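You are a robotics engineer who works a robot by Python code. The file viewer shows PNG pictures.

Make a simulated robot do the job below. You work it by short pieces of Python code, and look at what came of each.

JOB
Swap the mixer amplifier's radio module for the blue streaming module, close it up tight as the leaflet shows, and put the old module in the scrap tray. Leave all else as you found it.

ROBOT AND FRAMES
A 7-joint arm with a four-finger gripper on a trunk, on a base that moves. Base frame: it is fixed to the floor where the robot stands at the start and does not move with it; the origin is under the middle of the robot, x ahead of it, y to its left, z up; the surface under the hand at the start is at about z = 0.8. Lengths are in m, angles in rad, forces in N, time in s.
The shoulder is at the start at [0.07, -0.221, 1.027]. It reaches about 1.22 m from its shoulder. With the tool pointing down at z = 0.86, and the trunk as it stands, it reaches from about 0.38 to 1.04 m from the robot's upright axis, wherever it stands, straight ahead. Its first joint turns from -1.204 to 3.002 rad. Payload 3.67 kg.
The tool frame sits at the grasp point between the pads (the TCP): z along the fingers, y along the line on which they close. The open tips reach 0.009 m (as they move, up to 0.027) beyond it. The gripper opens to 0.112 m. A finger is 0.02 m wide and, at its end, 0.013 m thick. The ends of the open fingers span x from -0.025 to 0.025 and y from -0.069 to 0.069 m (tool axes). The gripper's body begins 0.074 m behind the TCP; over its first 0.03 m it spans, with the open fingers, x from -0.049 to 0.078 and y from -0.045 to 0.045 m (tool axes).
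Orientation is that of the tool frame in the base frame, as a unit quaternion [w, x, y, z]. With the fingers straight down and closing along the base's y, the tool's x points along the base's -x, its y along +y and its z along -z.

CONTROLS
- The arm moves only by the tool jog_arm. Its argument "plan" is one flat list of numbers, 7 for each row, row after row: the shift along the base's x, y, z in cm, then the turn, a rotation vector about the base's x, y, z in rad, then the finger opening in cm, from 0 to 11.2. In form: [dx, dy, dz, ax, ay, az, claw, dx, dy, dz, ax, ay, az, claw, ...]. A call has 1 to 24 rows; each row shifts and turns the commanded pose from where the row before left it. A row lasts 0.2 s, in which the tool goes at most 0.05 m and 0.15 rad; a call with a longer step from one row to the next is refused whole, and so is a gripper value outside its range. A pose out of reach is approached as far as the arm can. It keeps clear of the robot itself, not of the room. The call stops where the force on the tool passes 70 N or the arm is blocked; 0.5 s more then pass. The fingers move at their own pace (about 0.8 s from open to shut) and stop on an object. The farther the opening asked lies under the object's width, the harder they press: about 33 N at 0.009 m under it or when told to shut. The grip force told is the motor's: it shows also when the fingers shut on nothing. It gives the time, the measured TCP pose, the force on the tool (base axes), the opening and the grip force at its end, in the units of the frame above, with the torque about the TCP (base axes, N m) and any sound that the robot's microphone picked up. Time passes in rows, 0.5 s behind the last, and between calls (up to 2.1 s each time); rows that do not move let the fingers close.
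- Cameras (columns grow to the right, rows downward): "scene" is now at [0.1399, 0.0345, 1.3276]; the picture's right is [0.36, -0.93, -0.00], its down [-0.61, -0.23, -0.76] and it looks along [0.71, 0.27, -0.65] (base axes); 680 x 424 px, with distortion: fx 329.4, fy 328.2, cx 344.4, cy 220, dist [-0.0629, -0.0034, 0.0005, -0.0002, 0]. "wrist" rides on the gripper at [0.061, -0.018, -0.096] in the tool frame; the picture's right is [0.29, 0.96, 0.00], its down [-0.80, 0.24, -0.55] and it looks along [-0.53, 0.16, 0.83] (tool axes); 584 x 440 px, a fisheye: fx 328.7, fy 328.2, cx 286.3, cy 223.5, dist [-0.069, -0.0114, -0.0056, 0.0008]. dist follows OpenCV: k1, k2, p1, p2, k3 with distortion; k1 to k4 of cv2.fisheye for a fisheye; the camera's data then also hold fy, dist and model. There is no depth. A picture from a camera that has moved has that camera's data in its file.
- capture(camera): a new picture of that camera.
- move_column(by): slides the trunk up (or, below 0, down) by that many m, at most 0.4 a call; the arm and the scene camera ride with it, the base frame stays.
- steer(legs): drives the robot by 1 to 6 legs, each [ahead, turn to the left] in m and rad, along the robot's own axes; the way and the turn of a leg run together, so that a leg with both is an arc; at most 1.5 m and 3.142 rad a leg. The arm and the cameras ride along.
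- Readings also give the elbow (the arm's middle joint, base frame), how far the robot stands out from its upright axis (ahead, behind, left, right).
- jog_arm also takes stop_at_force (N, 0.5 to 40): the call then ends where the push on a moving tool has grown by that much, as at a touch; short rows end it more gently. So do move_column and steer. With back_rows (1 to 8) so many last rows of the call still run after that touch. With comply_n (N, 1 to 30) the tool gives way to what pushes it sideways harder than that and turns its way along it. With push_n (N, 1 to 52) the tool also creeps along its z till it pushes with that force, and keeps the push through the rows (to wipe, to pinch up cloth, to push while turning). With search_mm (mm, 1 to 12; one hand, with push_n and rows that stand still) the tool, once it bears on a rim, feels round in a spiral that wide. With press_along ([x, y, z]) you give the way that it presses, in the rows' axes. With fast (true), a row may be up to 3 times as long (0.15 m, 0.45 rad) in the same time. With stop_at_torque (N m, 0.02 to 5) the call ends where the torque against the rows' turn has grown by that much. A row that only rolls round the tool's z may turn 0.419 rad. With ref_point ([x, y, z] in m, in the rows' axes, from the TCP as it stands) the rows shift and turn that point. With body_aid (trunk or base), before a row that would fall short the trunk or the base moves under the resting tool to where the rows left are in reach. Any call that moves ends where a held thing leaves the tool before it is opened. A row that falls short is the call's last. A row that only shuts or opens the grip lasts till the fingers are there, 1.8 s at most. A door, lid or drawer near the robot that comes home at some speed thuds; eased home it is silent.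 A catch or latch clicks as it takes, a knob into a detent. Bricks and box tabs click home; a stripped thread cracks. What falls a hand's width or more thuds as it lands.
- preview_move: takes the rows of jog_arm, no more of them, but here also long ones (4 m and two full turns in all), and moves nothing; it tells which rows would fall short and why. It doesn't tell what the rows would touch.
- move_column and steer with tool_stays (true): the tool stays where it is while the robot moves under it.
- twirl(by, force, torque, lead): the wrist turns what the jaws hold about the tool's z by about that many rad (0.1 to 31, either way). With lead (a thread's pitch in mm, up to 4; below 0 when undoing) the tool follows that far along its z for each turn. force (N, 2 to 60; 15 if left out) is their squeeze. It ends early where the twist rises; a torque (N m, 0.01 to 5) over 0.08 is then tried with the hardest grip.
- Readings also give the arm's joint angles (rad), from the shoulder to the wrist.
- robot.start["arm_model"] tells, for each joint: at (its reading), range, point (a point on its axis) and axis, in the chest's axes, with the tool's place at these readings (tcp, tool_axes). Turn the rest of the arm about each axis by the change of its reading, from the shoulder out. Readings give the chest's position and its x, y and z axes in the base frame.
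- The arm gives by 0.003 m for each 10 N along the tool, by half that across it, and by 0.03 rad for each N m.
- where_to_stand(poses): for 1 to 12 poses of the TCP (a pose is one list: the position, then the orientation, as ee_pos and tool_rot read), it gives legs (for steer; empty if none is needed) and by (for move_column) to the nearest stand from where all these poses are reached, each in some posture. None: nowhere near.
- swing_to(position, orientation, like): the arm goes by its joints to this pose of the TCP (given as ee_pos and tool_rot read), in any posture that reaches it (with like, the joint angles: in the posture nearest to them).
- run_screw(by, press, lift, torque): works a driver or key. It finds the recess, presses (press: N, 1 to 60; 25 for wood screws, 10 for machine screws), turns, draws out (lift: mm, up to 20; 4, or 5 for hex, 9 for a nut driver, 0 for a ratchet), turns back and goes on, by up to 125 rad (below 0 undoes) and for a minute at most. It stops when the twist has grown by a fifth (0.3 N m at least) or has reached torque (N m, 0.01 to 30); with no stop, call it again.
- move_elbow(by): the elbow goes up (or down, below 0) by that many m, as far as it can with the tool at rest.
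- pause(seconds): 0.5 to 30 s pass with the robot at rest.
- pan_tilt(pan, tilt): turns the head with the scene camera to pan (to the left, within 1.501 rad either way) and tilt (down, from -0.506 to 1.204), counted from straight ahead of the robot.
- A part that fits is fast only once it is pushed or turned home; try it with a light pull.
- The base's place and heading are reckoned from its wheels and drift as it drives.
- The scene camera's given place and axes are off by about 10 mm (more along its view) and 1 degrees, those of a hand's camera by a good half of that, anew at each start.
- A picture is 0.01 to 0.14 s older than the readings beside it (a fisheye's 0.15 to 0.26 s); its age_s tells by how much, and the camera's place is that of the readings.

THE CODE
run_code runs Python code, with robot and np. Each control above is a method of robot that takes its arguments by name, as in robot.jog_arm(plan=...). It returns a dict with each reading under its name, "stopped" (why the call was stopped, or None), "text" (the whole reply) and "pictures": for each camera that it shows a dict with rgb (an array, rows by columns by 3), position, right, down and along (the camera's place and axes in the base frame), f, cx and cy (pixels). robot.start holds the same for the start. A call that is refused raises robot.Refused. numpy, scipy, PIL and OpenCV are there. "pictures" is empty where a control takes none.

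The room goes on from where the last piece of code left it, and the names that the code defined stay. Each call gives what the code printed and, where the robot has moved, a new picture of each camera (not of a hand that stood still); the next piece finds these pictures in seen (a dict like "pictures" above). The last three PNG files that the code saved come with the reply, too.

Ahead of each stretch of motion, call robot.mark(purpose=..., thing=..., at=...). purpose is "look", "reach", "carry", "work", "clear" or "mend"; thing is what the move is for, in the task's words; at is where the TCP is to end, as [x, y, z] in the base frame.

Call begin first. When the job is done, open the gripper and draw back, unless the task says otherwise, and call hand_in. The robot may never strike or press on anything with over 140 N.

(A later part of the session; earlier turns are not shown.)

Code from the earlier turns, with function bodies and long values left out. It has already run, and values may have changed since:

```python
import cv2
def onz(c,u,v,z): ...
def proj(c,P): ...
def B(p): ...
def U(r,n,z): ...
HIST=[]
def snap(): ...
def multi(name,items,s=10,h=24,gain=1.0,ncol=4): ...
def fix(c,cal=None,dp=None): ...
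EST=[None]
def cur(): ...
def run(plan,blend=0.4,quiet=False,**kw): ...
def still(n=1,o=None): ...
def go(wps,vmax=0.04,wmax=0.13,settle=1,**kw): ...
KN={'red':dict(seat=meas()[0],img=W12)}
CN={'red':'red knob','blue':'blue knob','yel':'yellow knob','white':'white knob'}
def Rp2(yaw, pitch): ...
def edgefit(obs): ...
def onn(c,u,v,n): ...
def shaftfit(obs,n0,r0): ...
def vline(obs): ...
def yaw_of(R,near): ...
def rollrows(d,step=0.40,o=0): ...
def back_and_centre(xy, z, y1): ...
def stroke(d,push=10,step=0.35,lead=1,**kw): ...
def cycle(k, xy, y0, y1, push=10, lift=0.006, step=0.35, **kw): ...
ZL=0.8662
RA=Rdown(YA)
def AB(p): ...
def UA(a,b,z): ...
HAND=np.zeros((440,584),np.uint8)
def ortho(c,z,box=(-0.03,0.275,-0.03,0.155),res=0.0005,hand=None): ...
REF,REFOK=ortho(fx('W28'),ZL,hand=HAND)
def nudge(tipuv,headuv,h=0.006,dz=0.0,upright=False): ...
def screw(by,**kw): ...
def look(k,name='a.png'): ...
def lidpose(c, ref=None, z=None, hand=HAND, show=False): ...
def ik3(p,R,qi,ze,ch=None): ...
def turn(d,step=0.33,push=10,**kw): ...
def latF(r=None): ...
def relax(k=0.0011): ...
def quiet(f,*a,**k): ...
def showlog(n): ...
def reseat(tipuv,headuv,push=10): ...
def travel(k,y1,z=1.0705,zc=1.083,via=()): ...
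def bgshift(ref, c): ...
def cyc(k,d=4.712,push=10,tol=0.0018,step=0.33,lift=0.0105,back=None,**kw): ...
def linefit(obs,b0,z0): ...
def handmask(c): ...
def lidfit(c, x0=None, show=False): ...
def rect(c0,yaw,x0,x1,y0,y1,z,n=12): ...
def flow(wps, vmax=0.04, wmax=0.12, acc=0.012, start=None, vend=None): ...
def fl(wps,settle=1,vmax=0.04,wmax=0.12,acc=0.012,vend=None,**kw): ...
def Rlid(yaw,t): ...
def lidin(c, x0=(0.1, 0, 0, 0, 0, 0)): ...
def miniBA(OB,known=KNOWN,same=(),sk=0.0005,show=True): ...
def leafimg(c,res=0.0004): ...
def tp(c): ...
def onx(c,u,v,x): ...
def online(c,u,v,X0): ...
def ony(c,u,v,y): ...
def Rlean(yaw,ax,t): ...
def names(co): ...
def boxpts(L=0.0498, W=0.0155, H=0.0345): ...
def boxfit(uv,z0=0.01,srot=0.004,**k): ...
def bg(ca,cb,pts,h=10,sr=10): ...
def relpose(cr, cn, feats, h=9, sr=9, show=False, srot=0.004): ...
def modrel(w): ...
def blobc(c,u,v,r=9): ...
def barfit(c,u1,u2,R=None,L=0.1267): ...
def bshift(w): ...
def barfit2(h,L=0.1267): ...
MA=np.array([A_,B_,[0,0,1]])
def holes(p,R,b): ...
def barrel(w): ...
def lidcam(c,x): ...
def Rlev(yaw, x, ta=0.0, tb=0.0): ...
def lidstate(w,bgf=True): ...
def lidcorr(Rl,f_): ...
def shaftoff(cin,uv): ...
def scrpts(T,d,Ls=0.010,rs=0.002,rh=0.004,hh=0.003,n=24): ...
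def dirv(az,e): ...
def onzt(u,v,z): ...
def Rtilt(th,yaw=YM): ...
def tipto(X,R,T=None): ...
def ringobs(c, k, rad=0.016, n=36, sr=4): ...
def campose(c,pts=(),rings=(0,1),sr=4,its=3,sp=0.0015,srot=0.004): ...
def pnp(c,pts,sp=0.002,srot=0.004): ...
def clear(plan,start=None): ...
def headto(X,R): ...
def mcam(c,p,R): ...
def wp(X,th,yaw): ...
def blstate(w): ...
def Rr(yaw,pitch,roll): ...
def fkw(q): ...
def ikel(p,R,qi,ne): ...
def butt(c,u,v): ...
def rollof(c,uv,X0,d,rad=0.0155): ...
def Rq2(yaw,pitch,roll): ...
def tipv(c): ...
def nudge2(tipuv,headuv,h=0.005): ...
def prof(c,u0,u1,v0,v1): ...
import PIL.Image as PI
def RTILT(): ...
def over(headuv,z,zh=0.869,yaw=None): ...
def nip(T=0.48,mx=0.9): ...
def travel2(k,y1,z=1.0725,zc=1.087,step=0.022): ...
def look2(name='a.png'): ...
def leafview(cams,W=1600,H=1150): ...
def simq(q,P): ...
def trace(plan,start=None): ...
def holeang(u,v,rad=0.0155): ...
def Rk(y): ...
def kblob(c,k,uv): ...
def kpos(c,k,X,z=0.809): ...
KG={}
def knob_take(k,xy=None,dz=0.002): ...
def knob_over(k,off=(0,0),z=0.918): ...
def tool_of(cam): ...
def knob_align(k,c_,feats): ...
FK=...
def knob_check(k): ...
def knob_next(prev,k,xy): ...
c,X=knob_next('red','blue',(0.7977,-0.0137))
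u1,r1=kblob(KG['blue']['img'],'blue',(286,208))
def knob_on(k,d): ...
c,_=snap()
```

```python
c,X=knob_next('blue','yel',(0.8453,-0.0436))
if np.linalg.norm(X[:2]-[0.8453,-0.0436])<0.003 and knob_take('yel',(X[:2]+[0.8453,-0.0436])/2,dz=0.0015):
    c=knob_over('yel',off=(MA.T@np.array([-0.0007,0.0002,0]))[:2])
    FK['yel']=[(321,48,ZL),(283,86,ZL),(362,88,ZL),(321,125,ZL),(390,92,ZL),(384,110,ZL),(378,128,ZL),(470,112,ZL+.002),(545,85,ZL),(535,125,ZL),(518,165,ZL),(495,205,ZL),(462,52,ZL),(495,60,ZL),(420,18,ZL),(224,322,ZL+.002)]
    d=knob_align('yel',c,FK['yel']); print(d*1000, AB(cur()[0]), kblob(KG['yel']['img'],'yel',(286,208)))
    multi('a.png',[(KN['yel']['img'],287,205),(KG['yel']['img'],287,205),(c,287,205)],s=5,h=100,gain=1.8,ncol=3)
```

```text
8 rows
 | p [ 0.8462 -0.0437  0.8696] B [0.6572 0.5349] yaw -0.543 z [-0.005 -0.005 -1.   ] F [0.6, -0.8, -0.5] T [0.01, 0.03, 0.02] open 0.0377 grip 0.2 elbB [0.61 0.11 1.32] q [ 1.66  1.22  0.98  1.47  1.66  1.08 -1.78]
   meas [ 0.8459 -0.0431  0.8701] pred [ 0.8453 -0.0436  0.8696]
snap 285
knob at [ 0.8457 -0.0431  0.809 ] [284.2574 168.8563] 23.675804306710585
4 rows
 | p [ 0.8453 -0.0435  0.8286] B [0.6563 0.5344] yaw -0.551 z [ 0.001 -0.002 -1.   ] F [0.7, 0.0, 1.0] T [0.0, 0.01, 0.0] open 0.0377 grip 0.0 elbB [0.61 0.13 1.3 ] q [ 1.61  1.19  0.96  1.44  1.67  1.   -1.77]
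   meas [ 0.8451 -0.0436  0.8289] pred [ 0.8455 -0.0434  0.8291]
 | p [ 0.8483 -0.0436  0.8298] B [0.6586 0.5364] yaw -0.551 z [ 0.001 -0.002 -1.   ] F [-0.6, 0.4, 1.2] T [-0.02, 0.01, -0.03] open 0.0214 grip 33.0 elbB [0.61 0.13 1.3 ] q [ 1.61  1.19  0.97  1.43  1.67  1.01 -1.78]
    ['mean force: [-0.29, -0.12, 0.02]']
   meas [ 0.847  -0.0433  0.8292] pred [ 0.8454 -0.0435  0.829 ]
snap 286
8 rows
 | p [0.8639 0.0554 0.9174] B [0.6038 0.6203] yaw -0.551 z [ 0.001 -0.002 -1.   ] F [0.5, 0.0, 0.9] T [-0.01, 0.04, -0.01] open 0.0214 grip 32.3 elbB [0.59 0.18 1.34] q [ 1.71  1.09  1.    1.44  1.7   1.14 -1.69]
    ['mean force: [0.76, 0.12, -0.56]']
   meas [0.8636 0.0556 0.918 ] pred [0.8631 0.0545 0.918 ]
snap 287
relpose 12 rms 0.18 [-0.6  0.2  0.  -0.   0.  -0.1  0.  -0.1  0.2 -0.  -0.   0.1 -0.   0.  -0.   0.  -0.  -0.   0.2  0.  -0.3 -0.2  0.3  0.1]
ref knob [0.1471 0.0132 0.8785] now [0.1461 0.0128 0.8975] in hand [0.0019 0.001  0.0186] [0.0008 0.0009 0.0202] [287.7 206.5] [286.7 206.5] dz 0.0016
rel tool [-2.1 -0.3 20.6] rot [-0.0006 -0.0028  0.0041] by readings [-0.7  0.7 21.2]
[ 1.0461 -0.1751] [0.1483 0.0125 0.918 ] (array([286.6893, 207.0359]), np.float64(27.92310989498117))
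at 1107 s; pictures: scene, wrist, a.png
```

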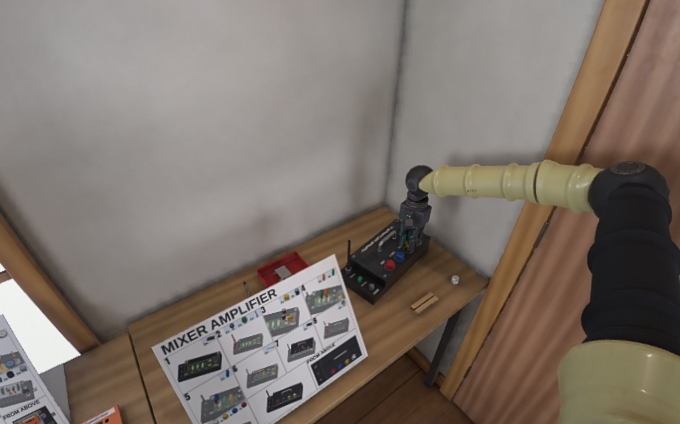

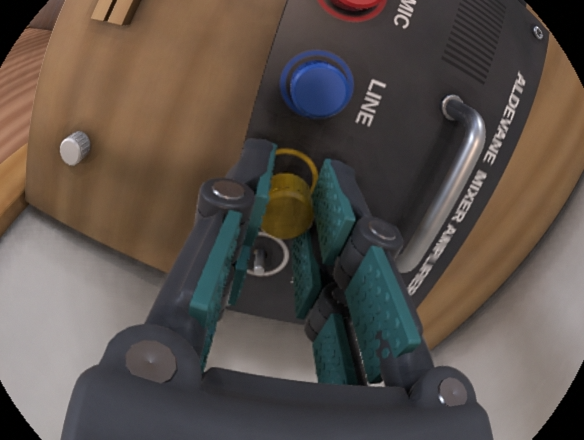

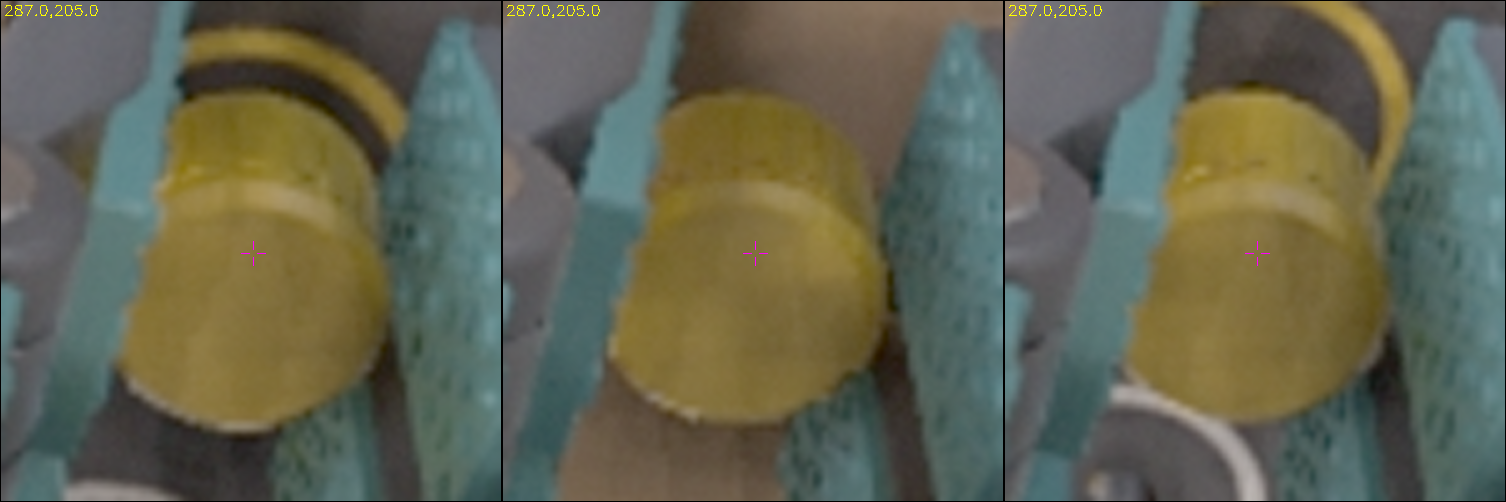

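```python
ok=knob_on('yel',(MA.T@np.array([0.0010,0.0001,0]))[:2])
c,_=snap(); knob_align('yel',c,FK['yel'])
```

```text
| p [0.8648 0.0543 0.8986] B [0.6052 0.6201] yaw -0.551 z [ 0.003 -0.003 -1.   ] F [2.5, -0.7, 3.3] T [-0.02, -0.04, 0.01] open 0.0214 grip 32.8 elbB [0.59 0.19 1.33] q [ 1.69  1.08  0.99  1.42  1.7   1.11 -1.69]
    ['heard: snap']
   meas [0.8645 0.0543 0.8985] pred [0.8642 0.0545 0.8968]
press [0.8648, 0.0544, 0.8987] [2.35, -1.38, 8.77] None []
pull 6.0 mm [0.8648, 0.0544, 0.8987] [1.7, -0.78, -3.67] None []
snap 288
relpose 14 rms 0.54 [-0.7  0.2  1.8  0.7  0.  -0.1  0.  -0.1  0.  -0.1 -0.  -0.4 -0.1 -0.1 -0.1 -0.1 -0.  -0.1  0.1  0.2  0.2 -0.1  1.4  0.9 -0.1 -0.  -0.9 -0.1]
ref knob [0.1471 0.0132 0.8785] now [0.1475 0.0133 0.8785] in hand [0.0019 0.001  0.0186] [0.0006 0.0012 0.0202] [287.7 206.5] [287.3 207.2] dz 0.0016
rel tool [-0.9 -0.1  1.6] rot [0.0005 0.0003 0.0029] by readings [0.6 1.7 1.8]
at 1110 s; pictures: scene, wrist
```

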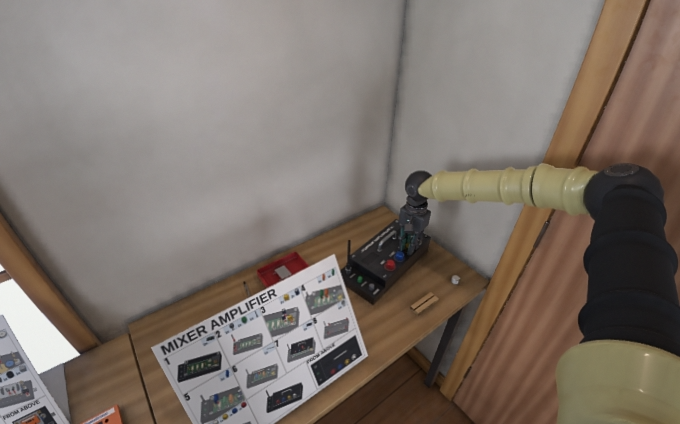

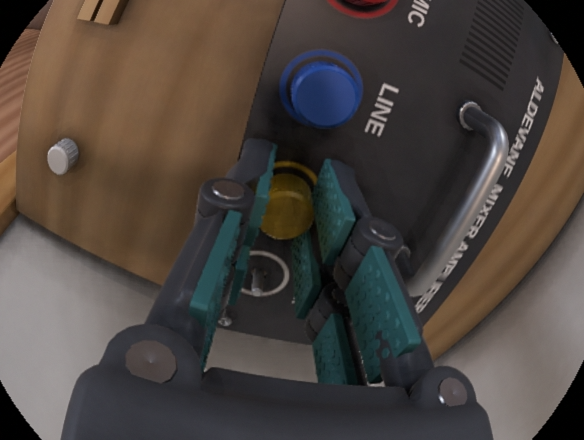

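```python
c,X=knob_next('yel','white',(0.8129,-0.1097))
if np.linalg.norm(X[:2]-[0.8129,-0.1097])<0.004 and knob_take('white',(X[:2]+2*np.array([0.8129,-0.1097]))/3,dz=0.0015):
    c=knob_over('white',off=(MA.T@np.array([0.0003,0.0004,0]))[:2])
    FK['white']=[(395,92,ZL),(390,110,ZL),(382,128,ZL),(360,14,ZL),(420,14,ZL),(500,27,ZL+.002),(445,174,ZL+.002),(548,80,ZL),(535,110,ZL),(515,150,ZL),(492,195,ZL),(470,235,ZL),(435,302,ZL+.002),(435,210,ZL)]
    try: d=knob_align('white',c,FK['white']); print(d*1000, AB(cur()[0]))
    except Exception as e: print(e)
    multi('a.png',[(KN['white']['img'],287,205),(KG['white']['img'],287,205),(c,287,205)],s=5,h=100,gain=1.6,ncol=3)
```

```text
9 rows
 | p [ 0.8134 -0.1112  0.8684] B [0.6781 0.4628] yaw -0.553 z [ 0.002  0.001 -1.   ] F [-0.1, -0.2, 0.3] T [-0.03, -0.03, 0.01] open 0.0378 grip 0.1 elbB [0.62 0.04 1.32] q [ 1.76  1.36  0.9   1.59  1.6   1.08 -1.77]
   meas [ 0.8132 -0.1105  0.8693] pred [ 0.8129 -0.1097  0.8696]
snap 289
knob at [ 0.8144 -0.1081  0.809 ] [288.0817 169.7954] 24.718329768206146
4 rows
 | p [ 0.8123 -0.1088  0.8309] B [0.6756 0.4639] yaw -0.553 z [ 0.002  0.001 -1.   ] F [-0.7, -0.3, -0.4] T [0.01, -0.03, -0.01] open 0.0378 grip 0.0 elbB [0.62 0.06 1.31] q [ 1.69  1.31  0.87  1.53  1.64  0.99 -1.8 ]
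   meas [ 0.8122 -0.1081  0.8309] pred [ 0.8134 -0.1092  0.8291]
 | p [ 0.814  -0.1095  0.8306] B [0.6774 0.4645] yaw -0.553 z [ 0.001  0.004 -1.   ] F [0.2, -0.5, -1.0] T [0.01, 0.02, 0.04] open 0.0215 grip 33.3 elbB [0.62 0.07 1.31] q [ 1.7   1.32  0.87  1.54  1.62  1.   -1.79]
    ['mean force: [0.03, 0.04, 0.14]']
   meas [ 0.8144 -0.1083  0.831 ] pred [ 0.8129 -0.1087  0.8298]
snap 290
10 rows
 | p [0.9062 0.0258 0.9179] B [0.6551 0.6267] yaw -0.553 z [ 0.001  0.002 -1.   ] F [-0.1, -0.3, 1.1] T [0.01, -0.04, 0.01] open 0.0215 grip 32.4 elbB [0.59 0.19 1.33] q [ 1.72  1.06  0.96  1.3   1.78  1.14 -1.82]
    ['mean force: [0.13, 0.11, -0.17]']
   meas [0.9063 0.0269 0.9182] pred [0.9076 0.0272 0.918 ]
snap 291
relpose 11 rms 0.25 [-0.1  0.   0.2  0.  -0.1  0.  -0.1  0.2  0.2 -0.1 -0.   0.   0.1 -0.  -0.2 -0.2  0.  -0.2 -1.   0.3  0.3 -0.2]
ref knob [0.1958 0.0102 0.8772] now [0.1902 0.0089 0.8976] in hand [ 0.0042 -0.0016  0.0186] [ 0.0079 -0.0014  0.0224] [283.4 200.3] [286.4 188.7] dz 0.0038
rel tool [-2.1 -1.4 24.2] rot [-0.0045 -0.0059  0.0022] by readings [-0.1  0.  22.3]
[ 5.4473 -1.8836] [0.2002 0.0117 0.9181]
at 1120 s; pictures: scene, wrist, a.png
```

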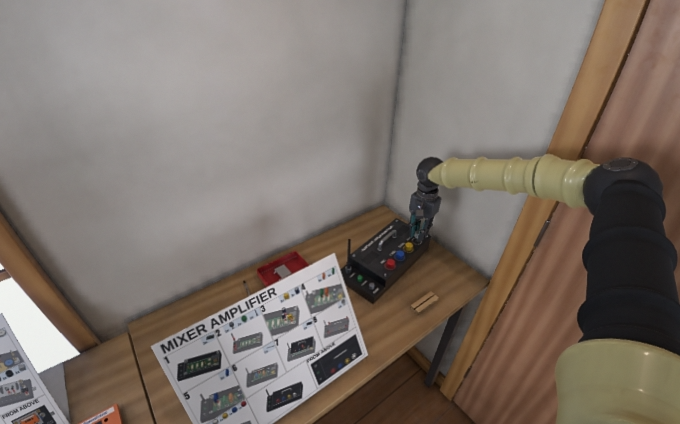

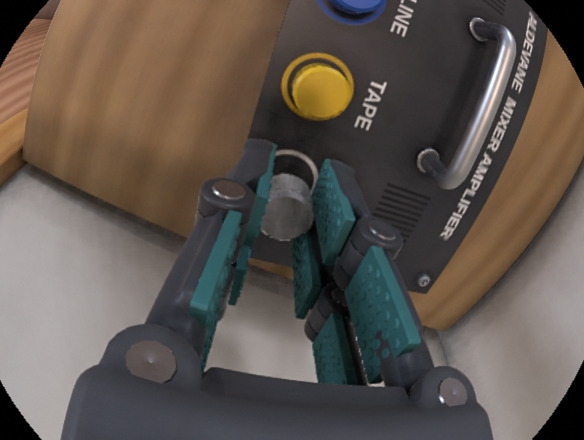

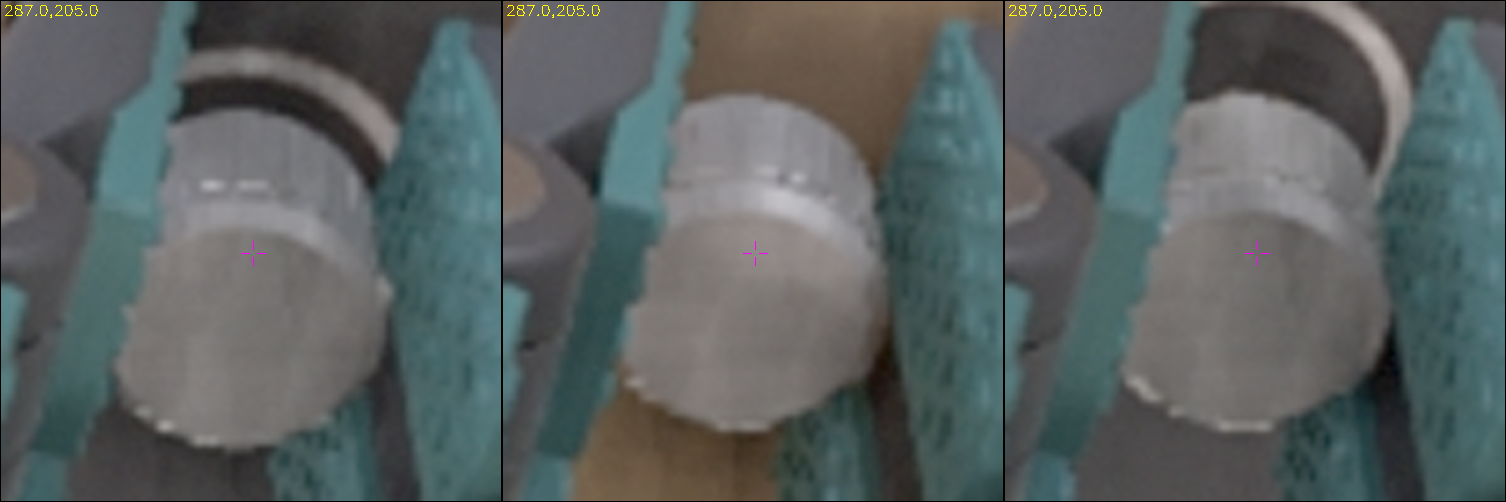

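```python
ok=knob_on('white',(MA.T@np.array([0.0006,0.0002,0]))[:2])
c,_=snap(); knob_align('white',c,FK['white'])
```

```text
| p [0.9096 0.026  0.9003] B [0.6575 0.6291] yaw -0.551 z [ 0.001  0.002 -1.   ] F [2.7, 1.7, 1.4] T [0.04, -0.04, -0.07] open 0.0215 grip 33.3 elbB [0.59 0.2  1.33] q [ 1.69  1.05  0.96  1.28  1.79  1.11 -1.83]
   meas [0.9089 0.0268 0.9007] pred [0.9077 0.0269 0.8986]
press [0.9085, 0.028, 0.8979] [2.53, 1.48, 4.18] None ['heard: snap']
pull 3.7 mm [0.9085, 0.028, 0.8979] [4.48, 3.32, -4.13] None []
snap 292
relpose 13 rms 0.33 [ 0.   0.1  0.   0.1  0.   0.1 -0.   0.1 -0.   0.  -0.5 -0.2  0.   0.   0.3  0.   0.  -0.2  0.  -0.2  0.  -0.2 -1.2  0.5  0.8  0. ]
ref knob [0.1958 0.0102 0.8772] now [0.1972 0.0099 0.8757] in hand [ 0.0042 -0.0016  0.0186] [ 0.0031 -0.0018  0.0224] [283.4 200.3] [282.1 197.9] dz 0.0038
rel tool [ 0.1 -0.   2.3] rot [-0.0009 -0.0036  0.0012] by readings [0.8 1.8 2.5]
at 1124 s; pictures: scene, wrist
```

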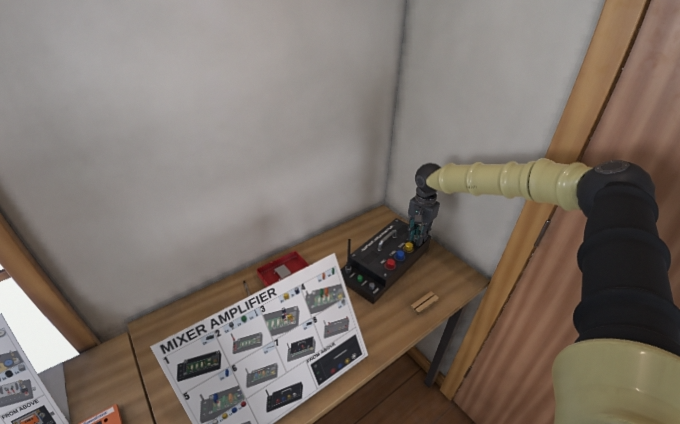

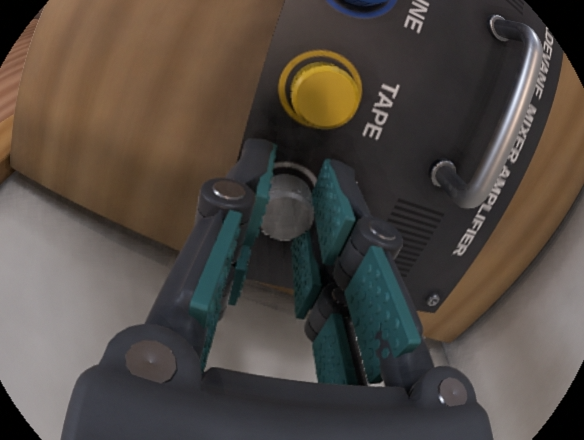

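```python
p_=cur()[0]; E_=U(.56,.50,1.04)
robot.mark(purpose="clear",thing="mixer amplifier",at=list(E_))
r=quiet(run,still(1,3.8),blend=0); EST[0]=None
r=fl([([*p_[:2],0.93],RA,3.8),(U(.63,.595,.985),RA,6.0),(E_,RA,8.0)],settle=1,vmax=0.04,acc=0.012)
c,s=snap()
im,ok_=ortho(lidpose(fix(c)),ZL,hand=HAND)
PI.fromarray(np.vstack([REF,im])).save('a.png')
PI.fromarray(cv2.resize(np.clip(s['rgb'][200:330,230:500]*1.4,0,255).astype(np.uint8),None,fx=5,fy=5,interpolation=cv2.INTER_CUBIC)).save('b.png')
PI.fromarray(cv2.resize(np.clip(c['rgb']*1.3,0,255).astype(np.uint8),None,fx=2.2,fy=2.2,interpolation=cv2.INTER_CUBIC)).save('c.png')
```

```text
9 rows
 | p [ 0.7499 -0.0059  1.0422] B [0.5604 0.4984] yaw -0.553 z [ 0.002  0.001 -1.   ] F [-0.1, 0.2, -0.4] T [-0.01, 0.03, -0.03] open 0.0799 grip 0.0 elbB [0.62 0.03 1.35] q [ 2.04  1.37  0.94  1.84  1.61  1.38 -1.55]
   meas [ 0.7501 -0.0057  1.0422] pred [ 0.7507 -0.0045  1.04  ]
snap 293
lidpose 5 [ 0.0001 -0.0003 -0.0009 -0.0006 -0.0003  0.0006] rms 0.28
at 1128 s; pictures: scene, wrist, a.png, b.png, c.png
```

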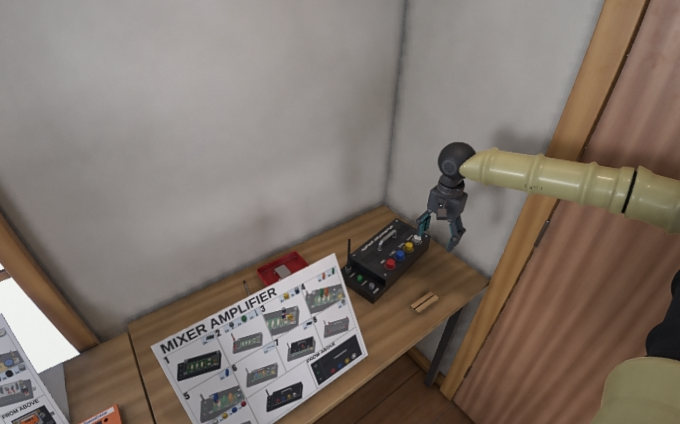

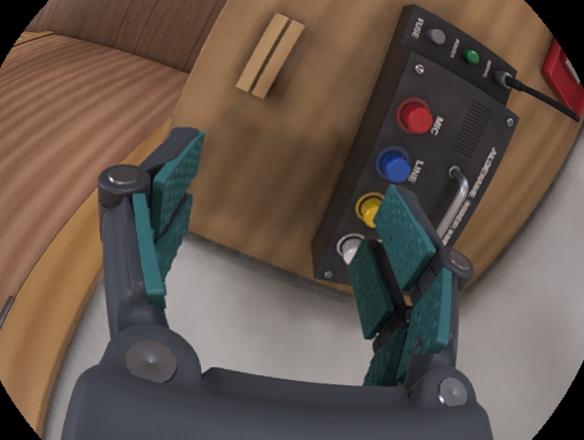

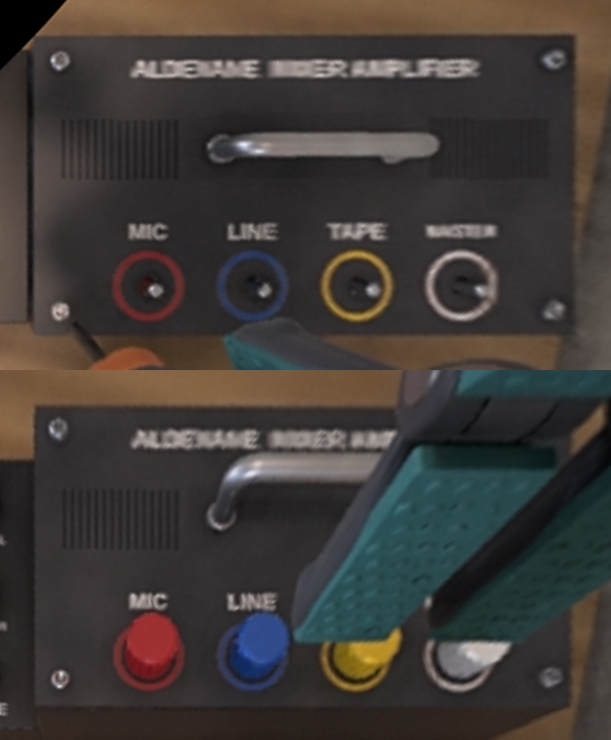

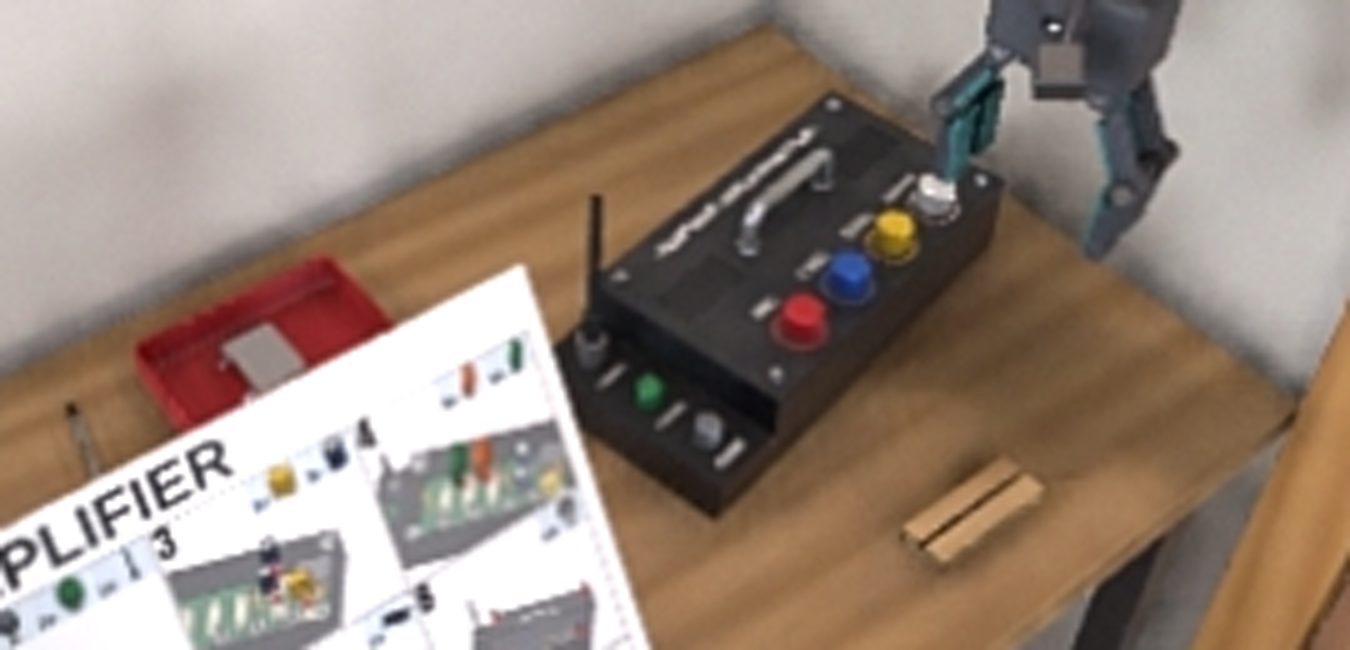

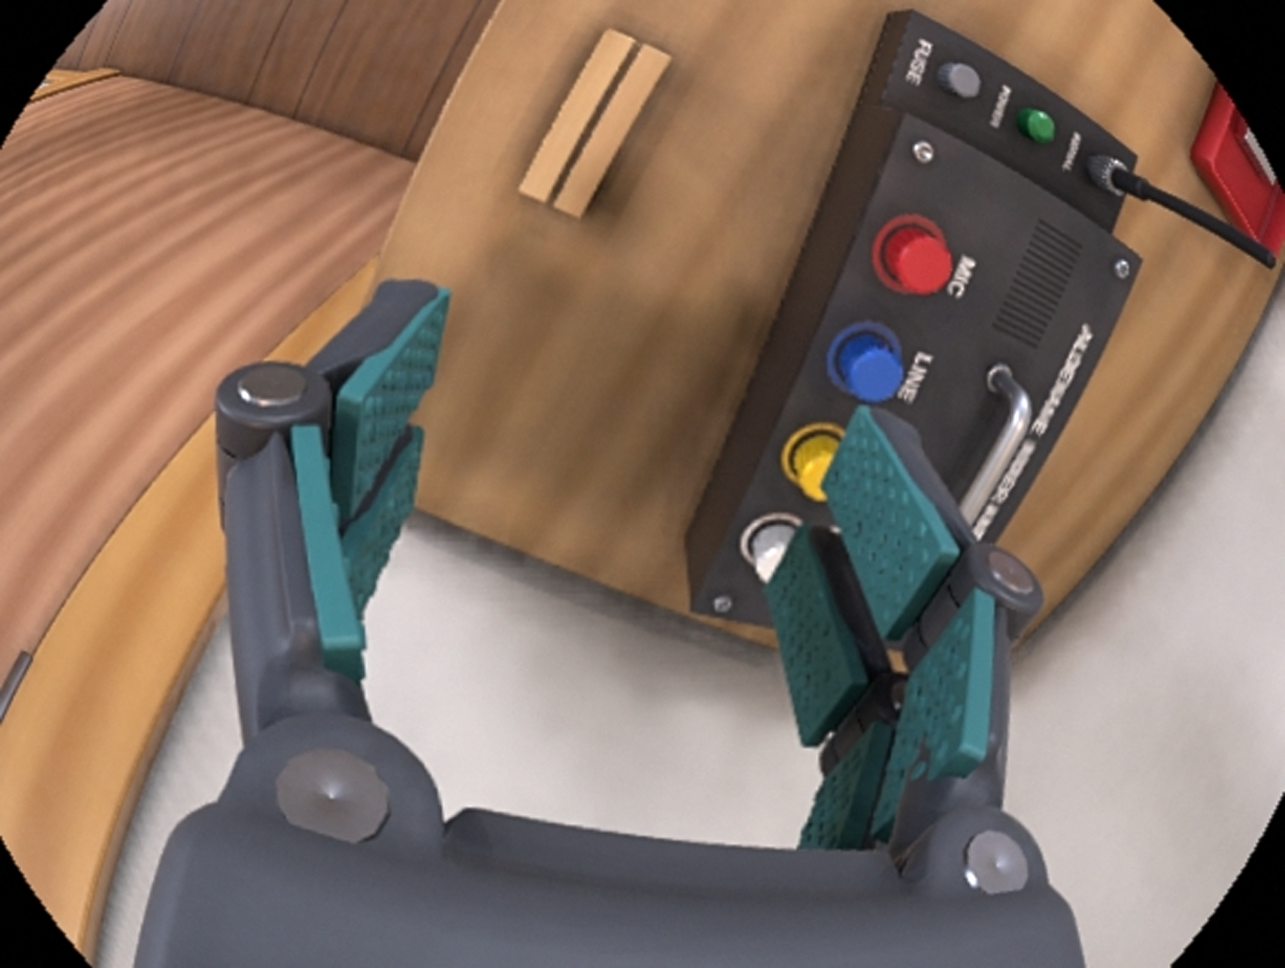

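```python
cand=[i for i,h_ in enumerate(HIST[:30]) if np.linalg.norm(h_[1]['position']-s['position'])<0.02 and h_[1]['along']@s['along']>0.999]; print(cand)
s0=HIST[cand[0]][1] if cand else HIST[0][1]
print(proj(s,[U(0.123,0.874,0.804),U(0.1255,0.871,0.804)]),B(onz(s,244,281,0.804)))
s1=HIST[275][1]
PI.fromarray(np.vstack([cv2.resize(np.clip(x['rgb'][190:424,120:520]*1.3,0,255).astype(np.uint8),None,fx=3,fy=3,interpolation=cv2.INTER_CUBIC) for x in (s0,s)])).save('a.png')
multi('b.png',[(s0,246,287),(HIST[276][1],246,287),(s,246,287)],s=10,h=40,gain=1.5,ncol=3)
```

```text
[22, 23, 24, 25, 26, 27, 28, 29]
[[249.9921 278.9698]
 [251.1009 279.1808]] [0.1039 0.8778 0.804 ]
at 1128 s; pictures: a.png, b.png
```

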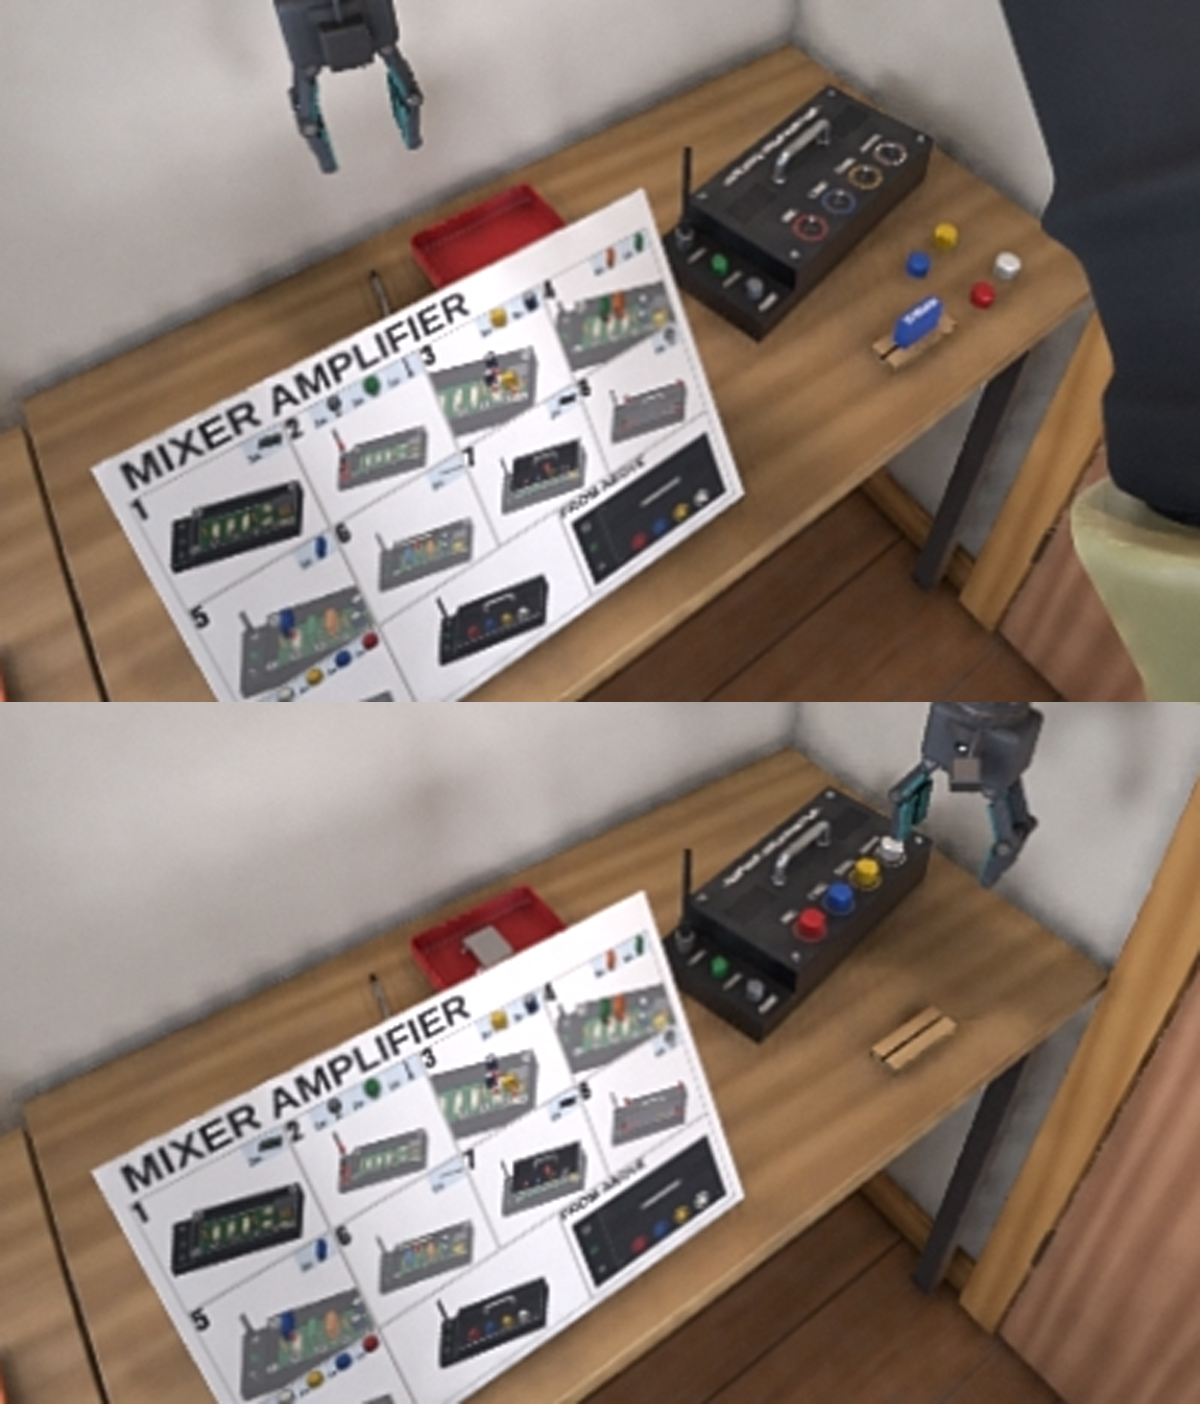

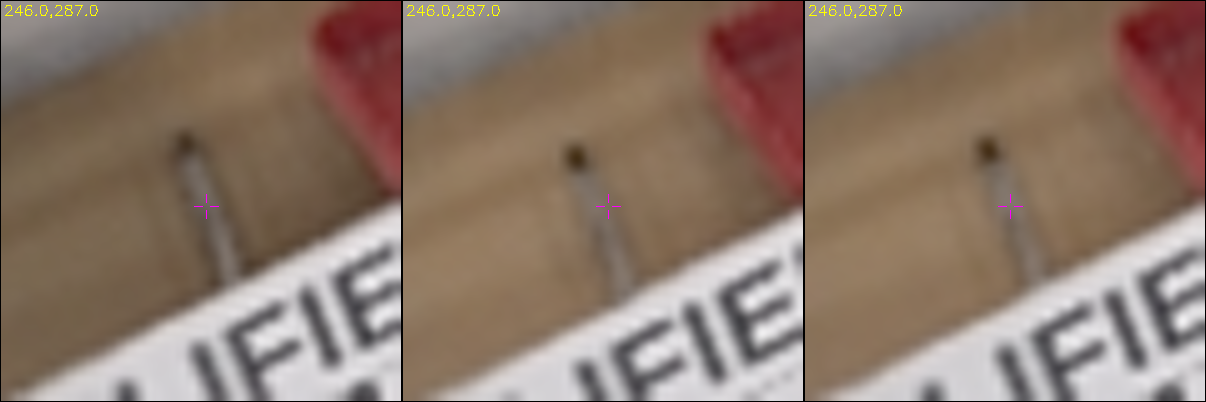

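Request:
hand_in()

```text
Handed in.
```

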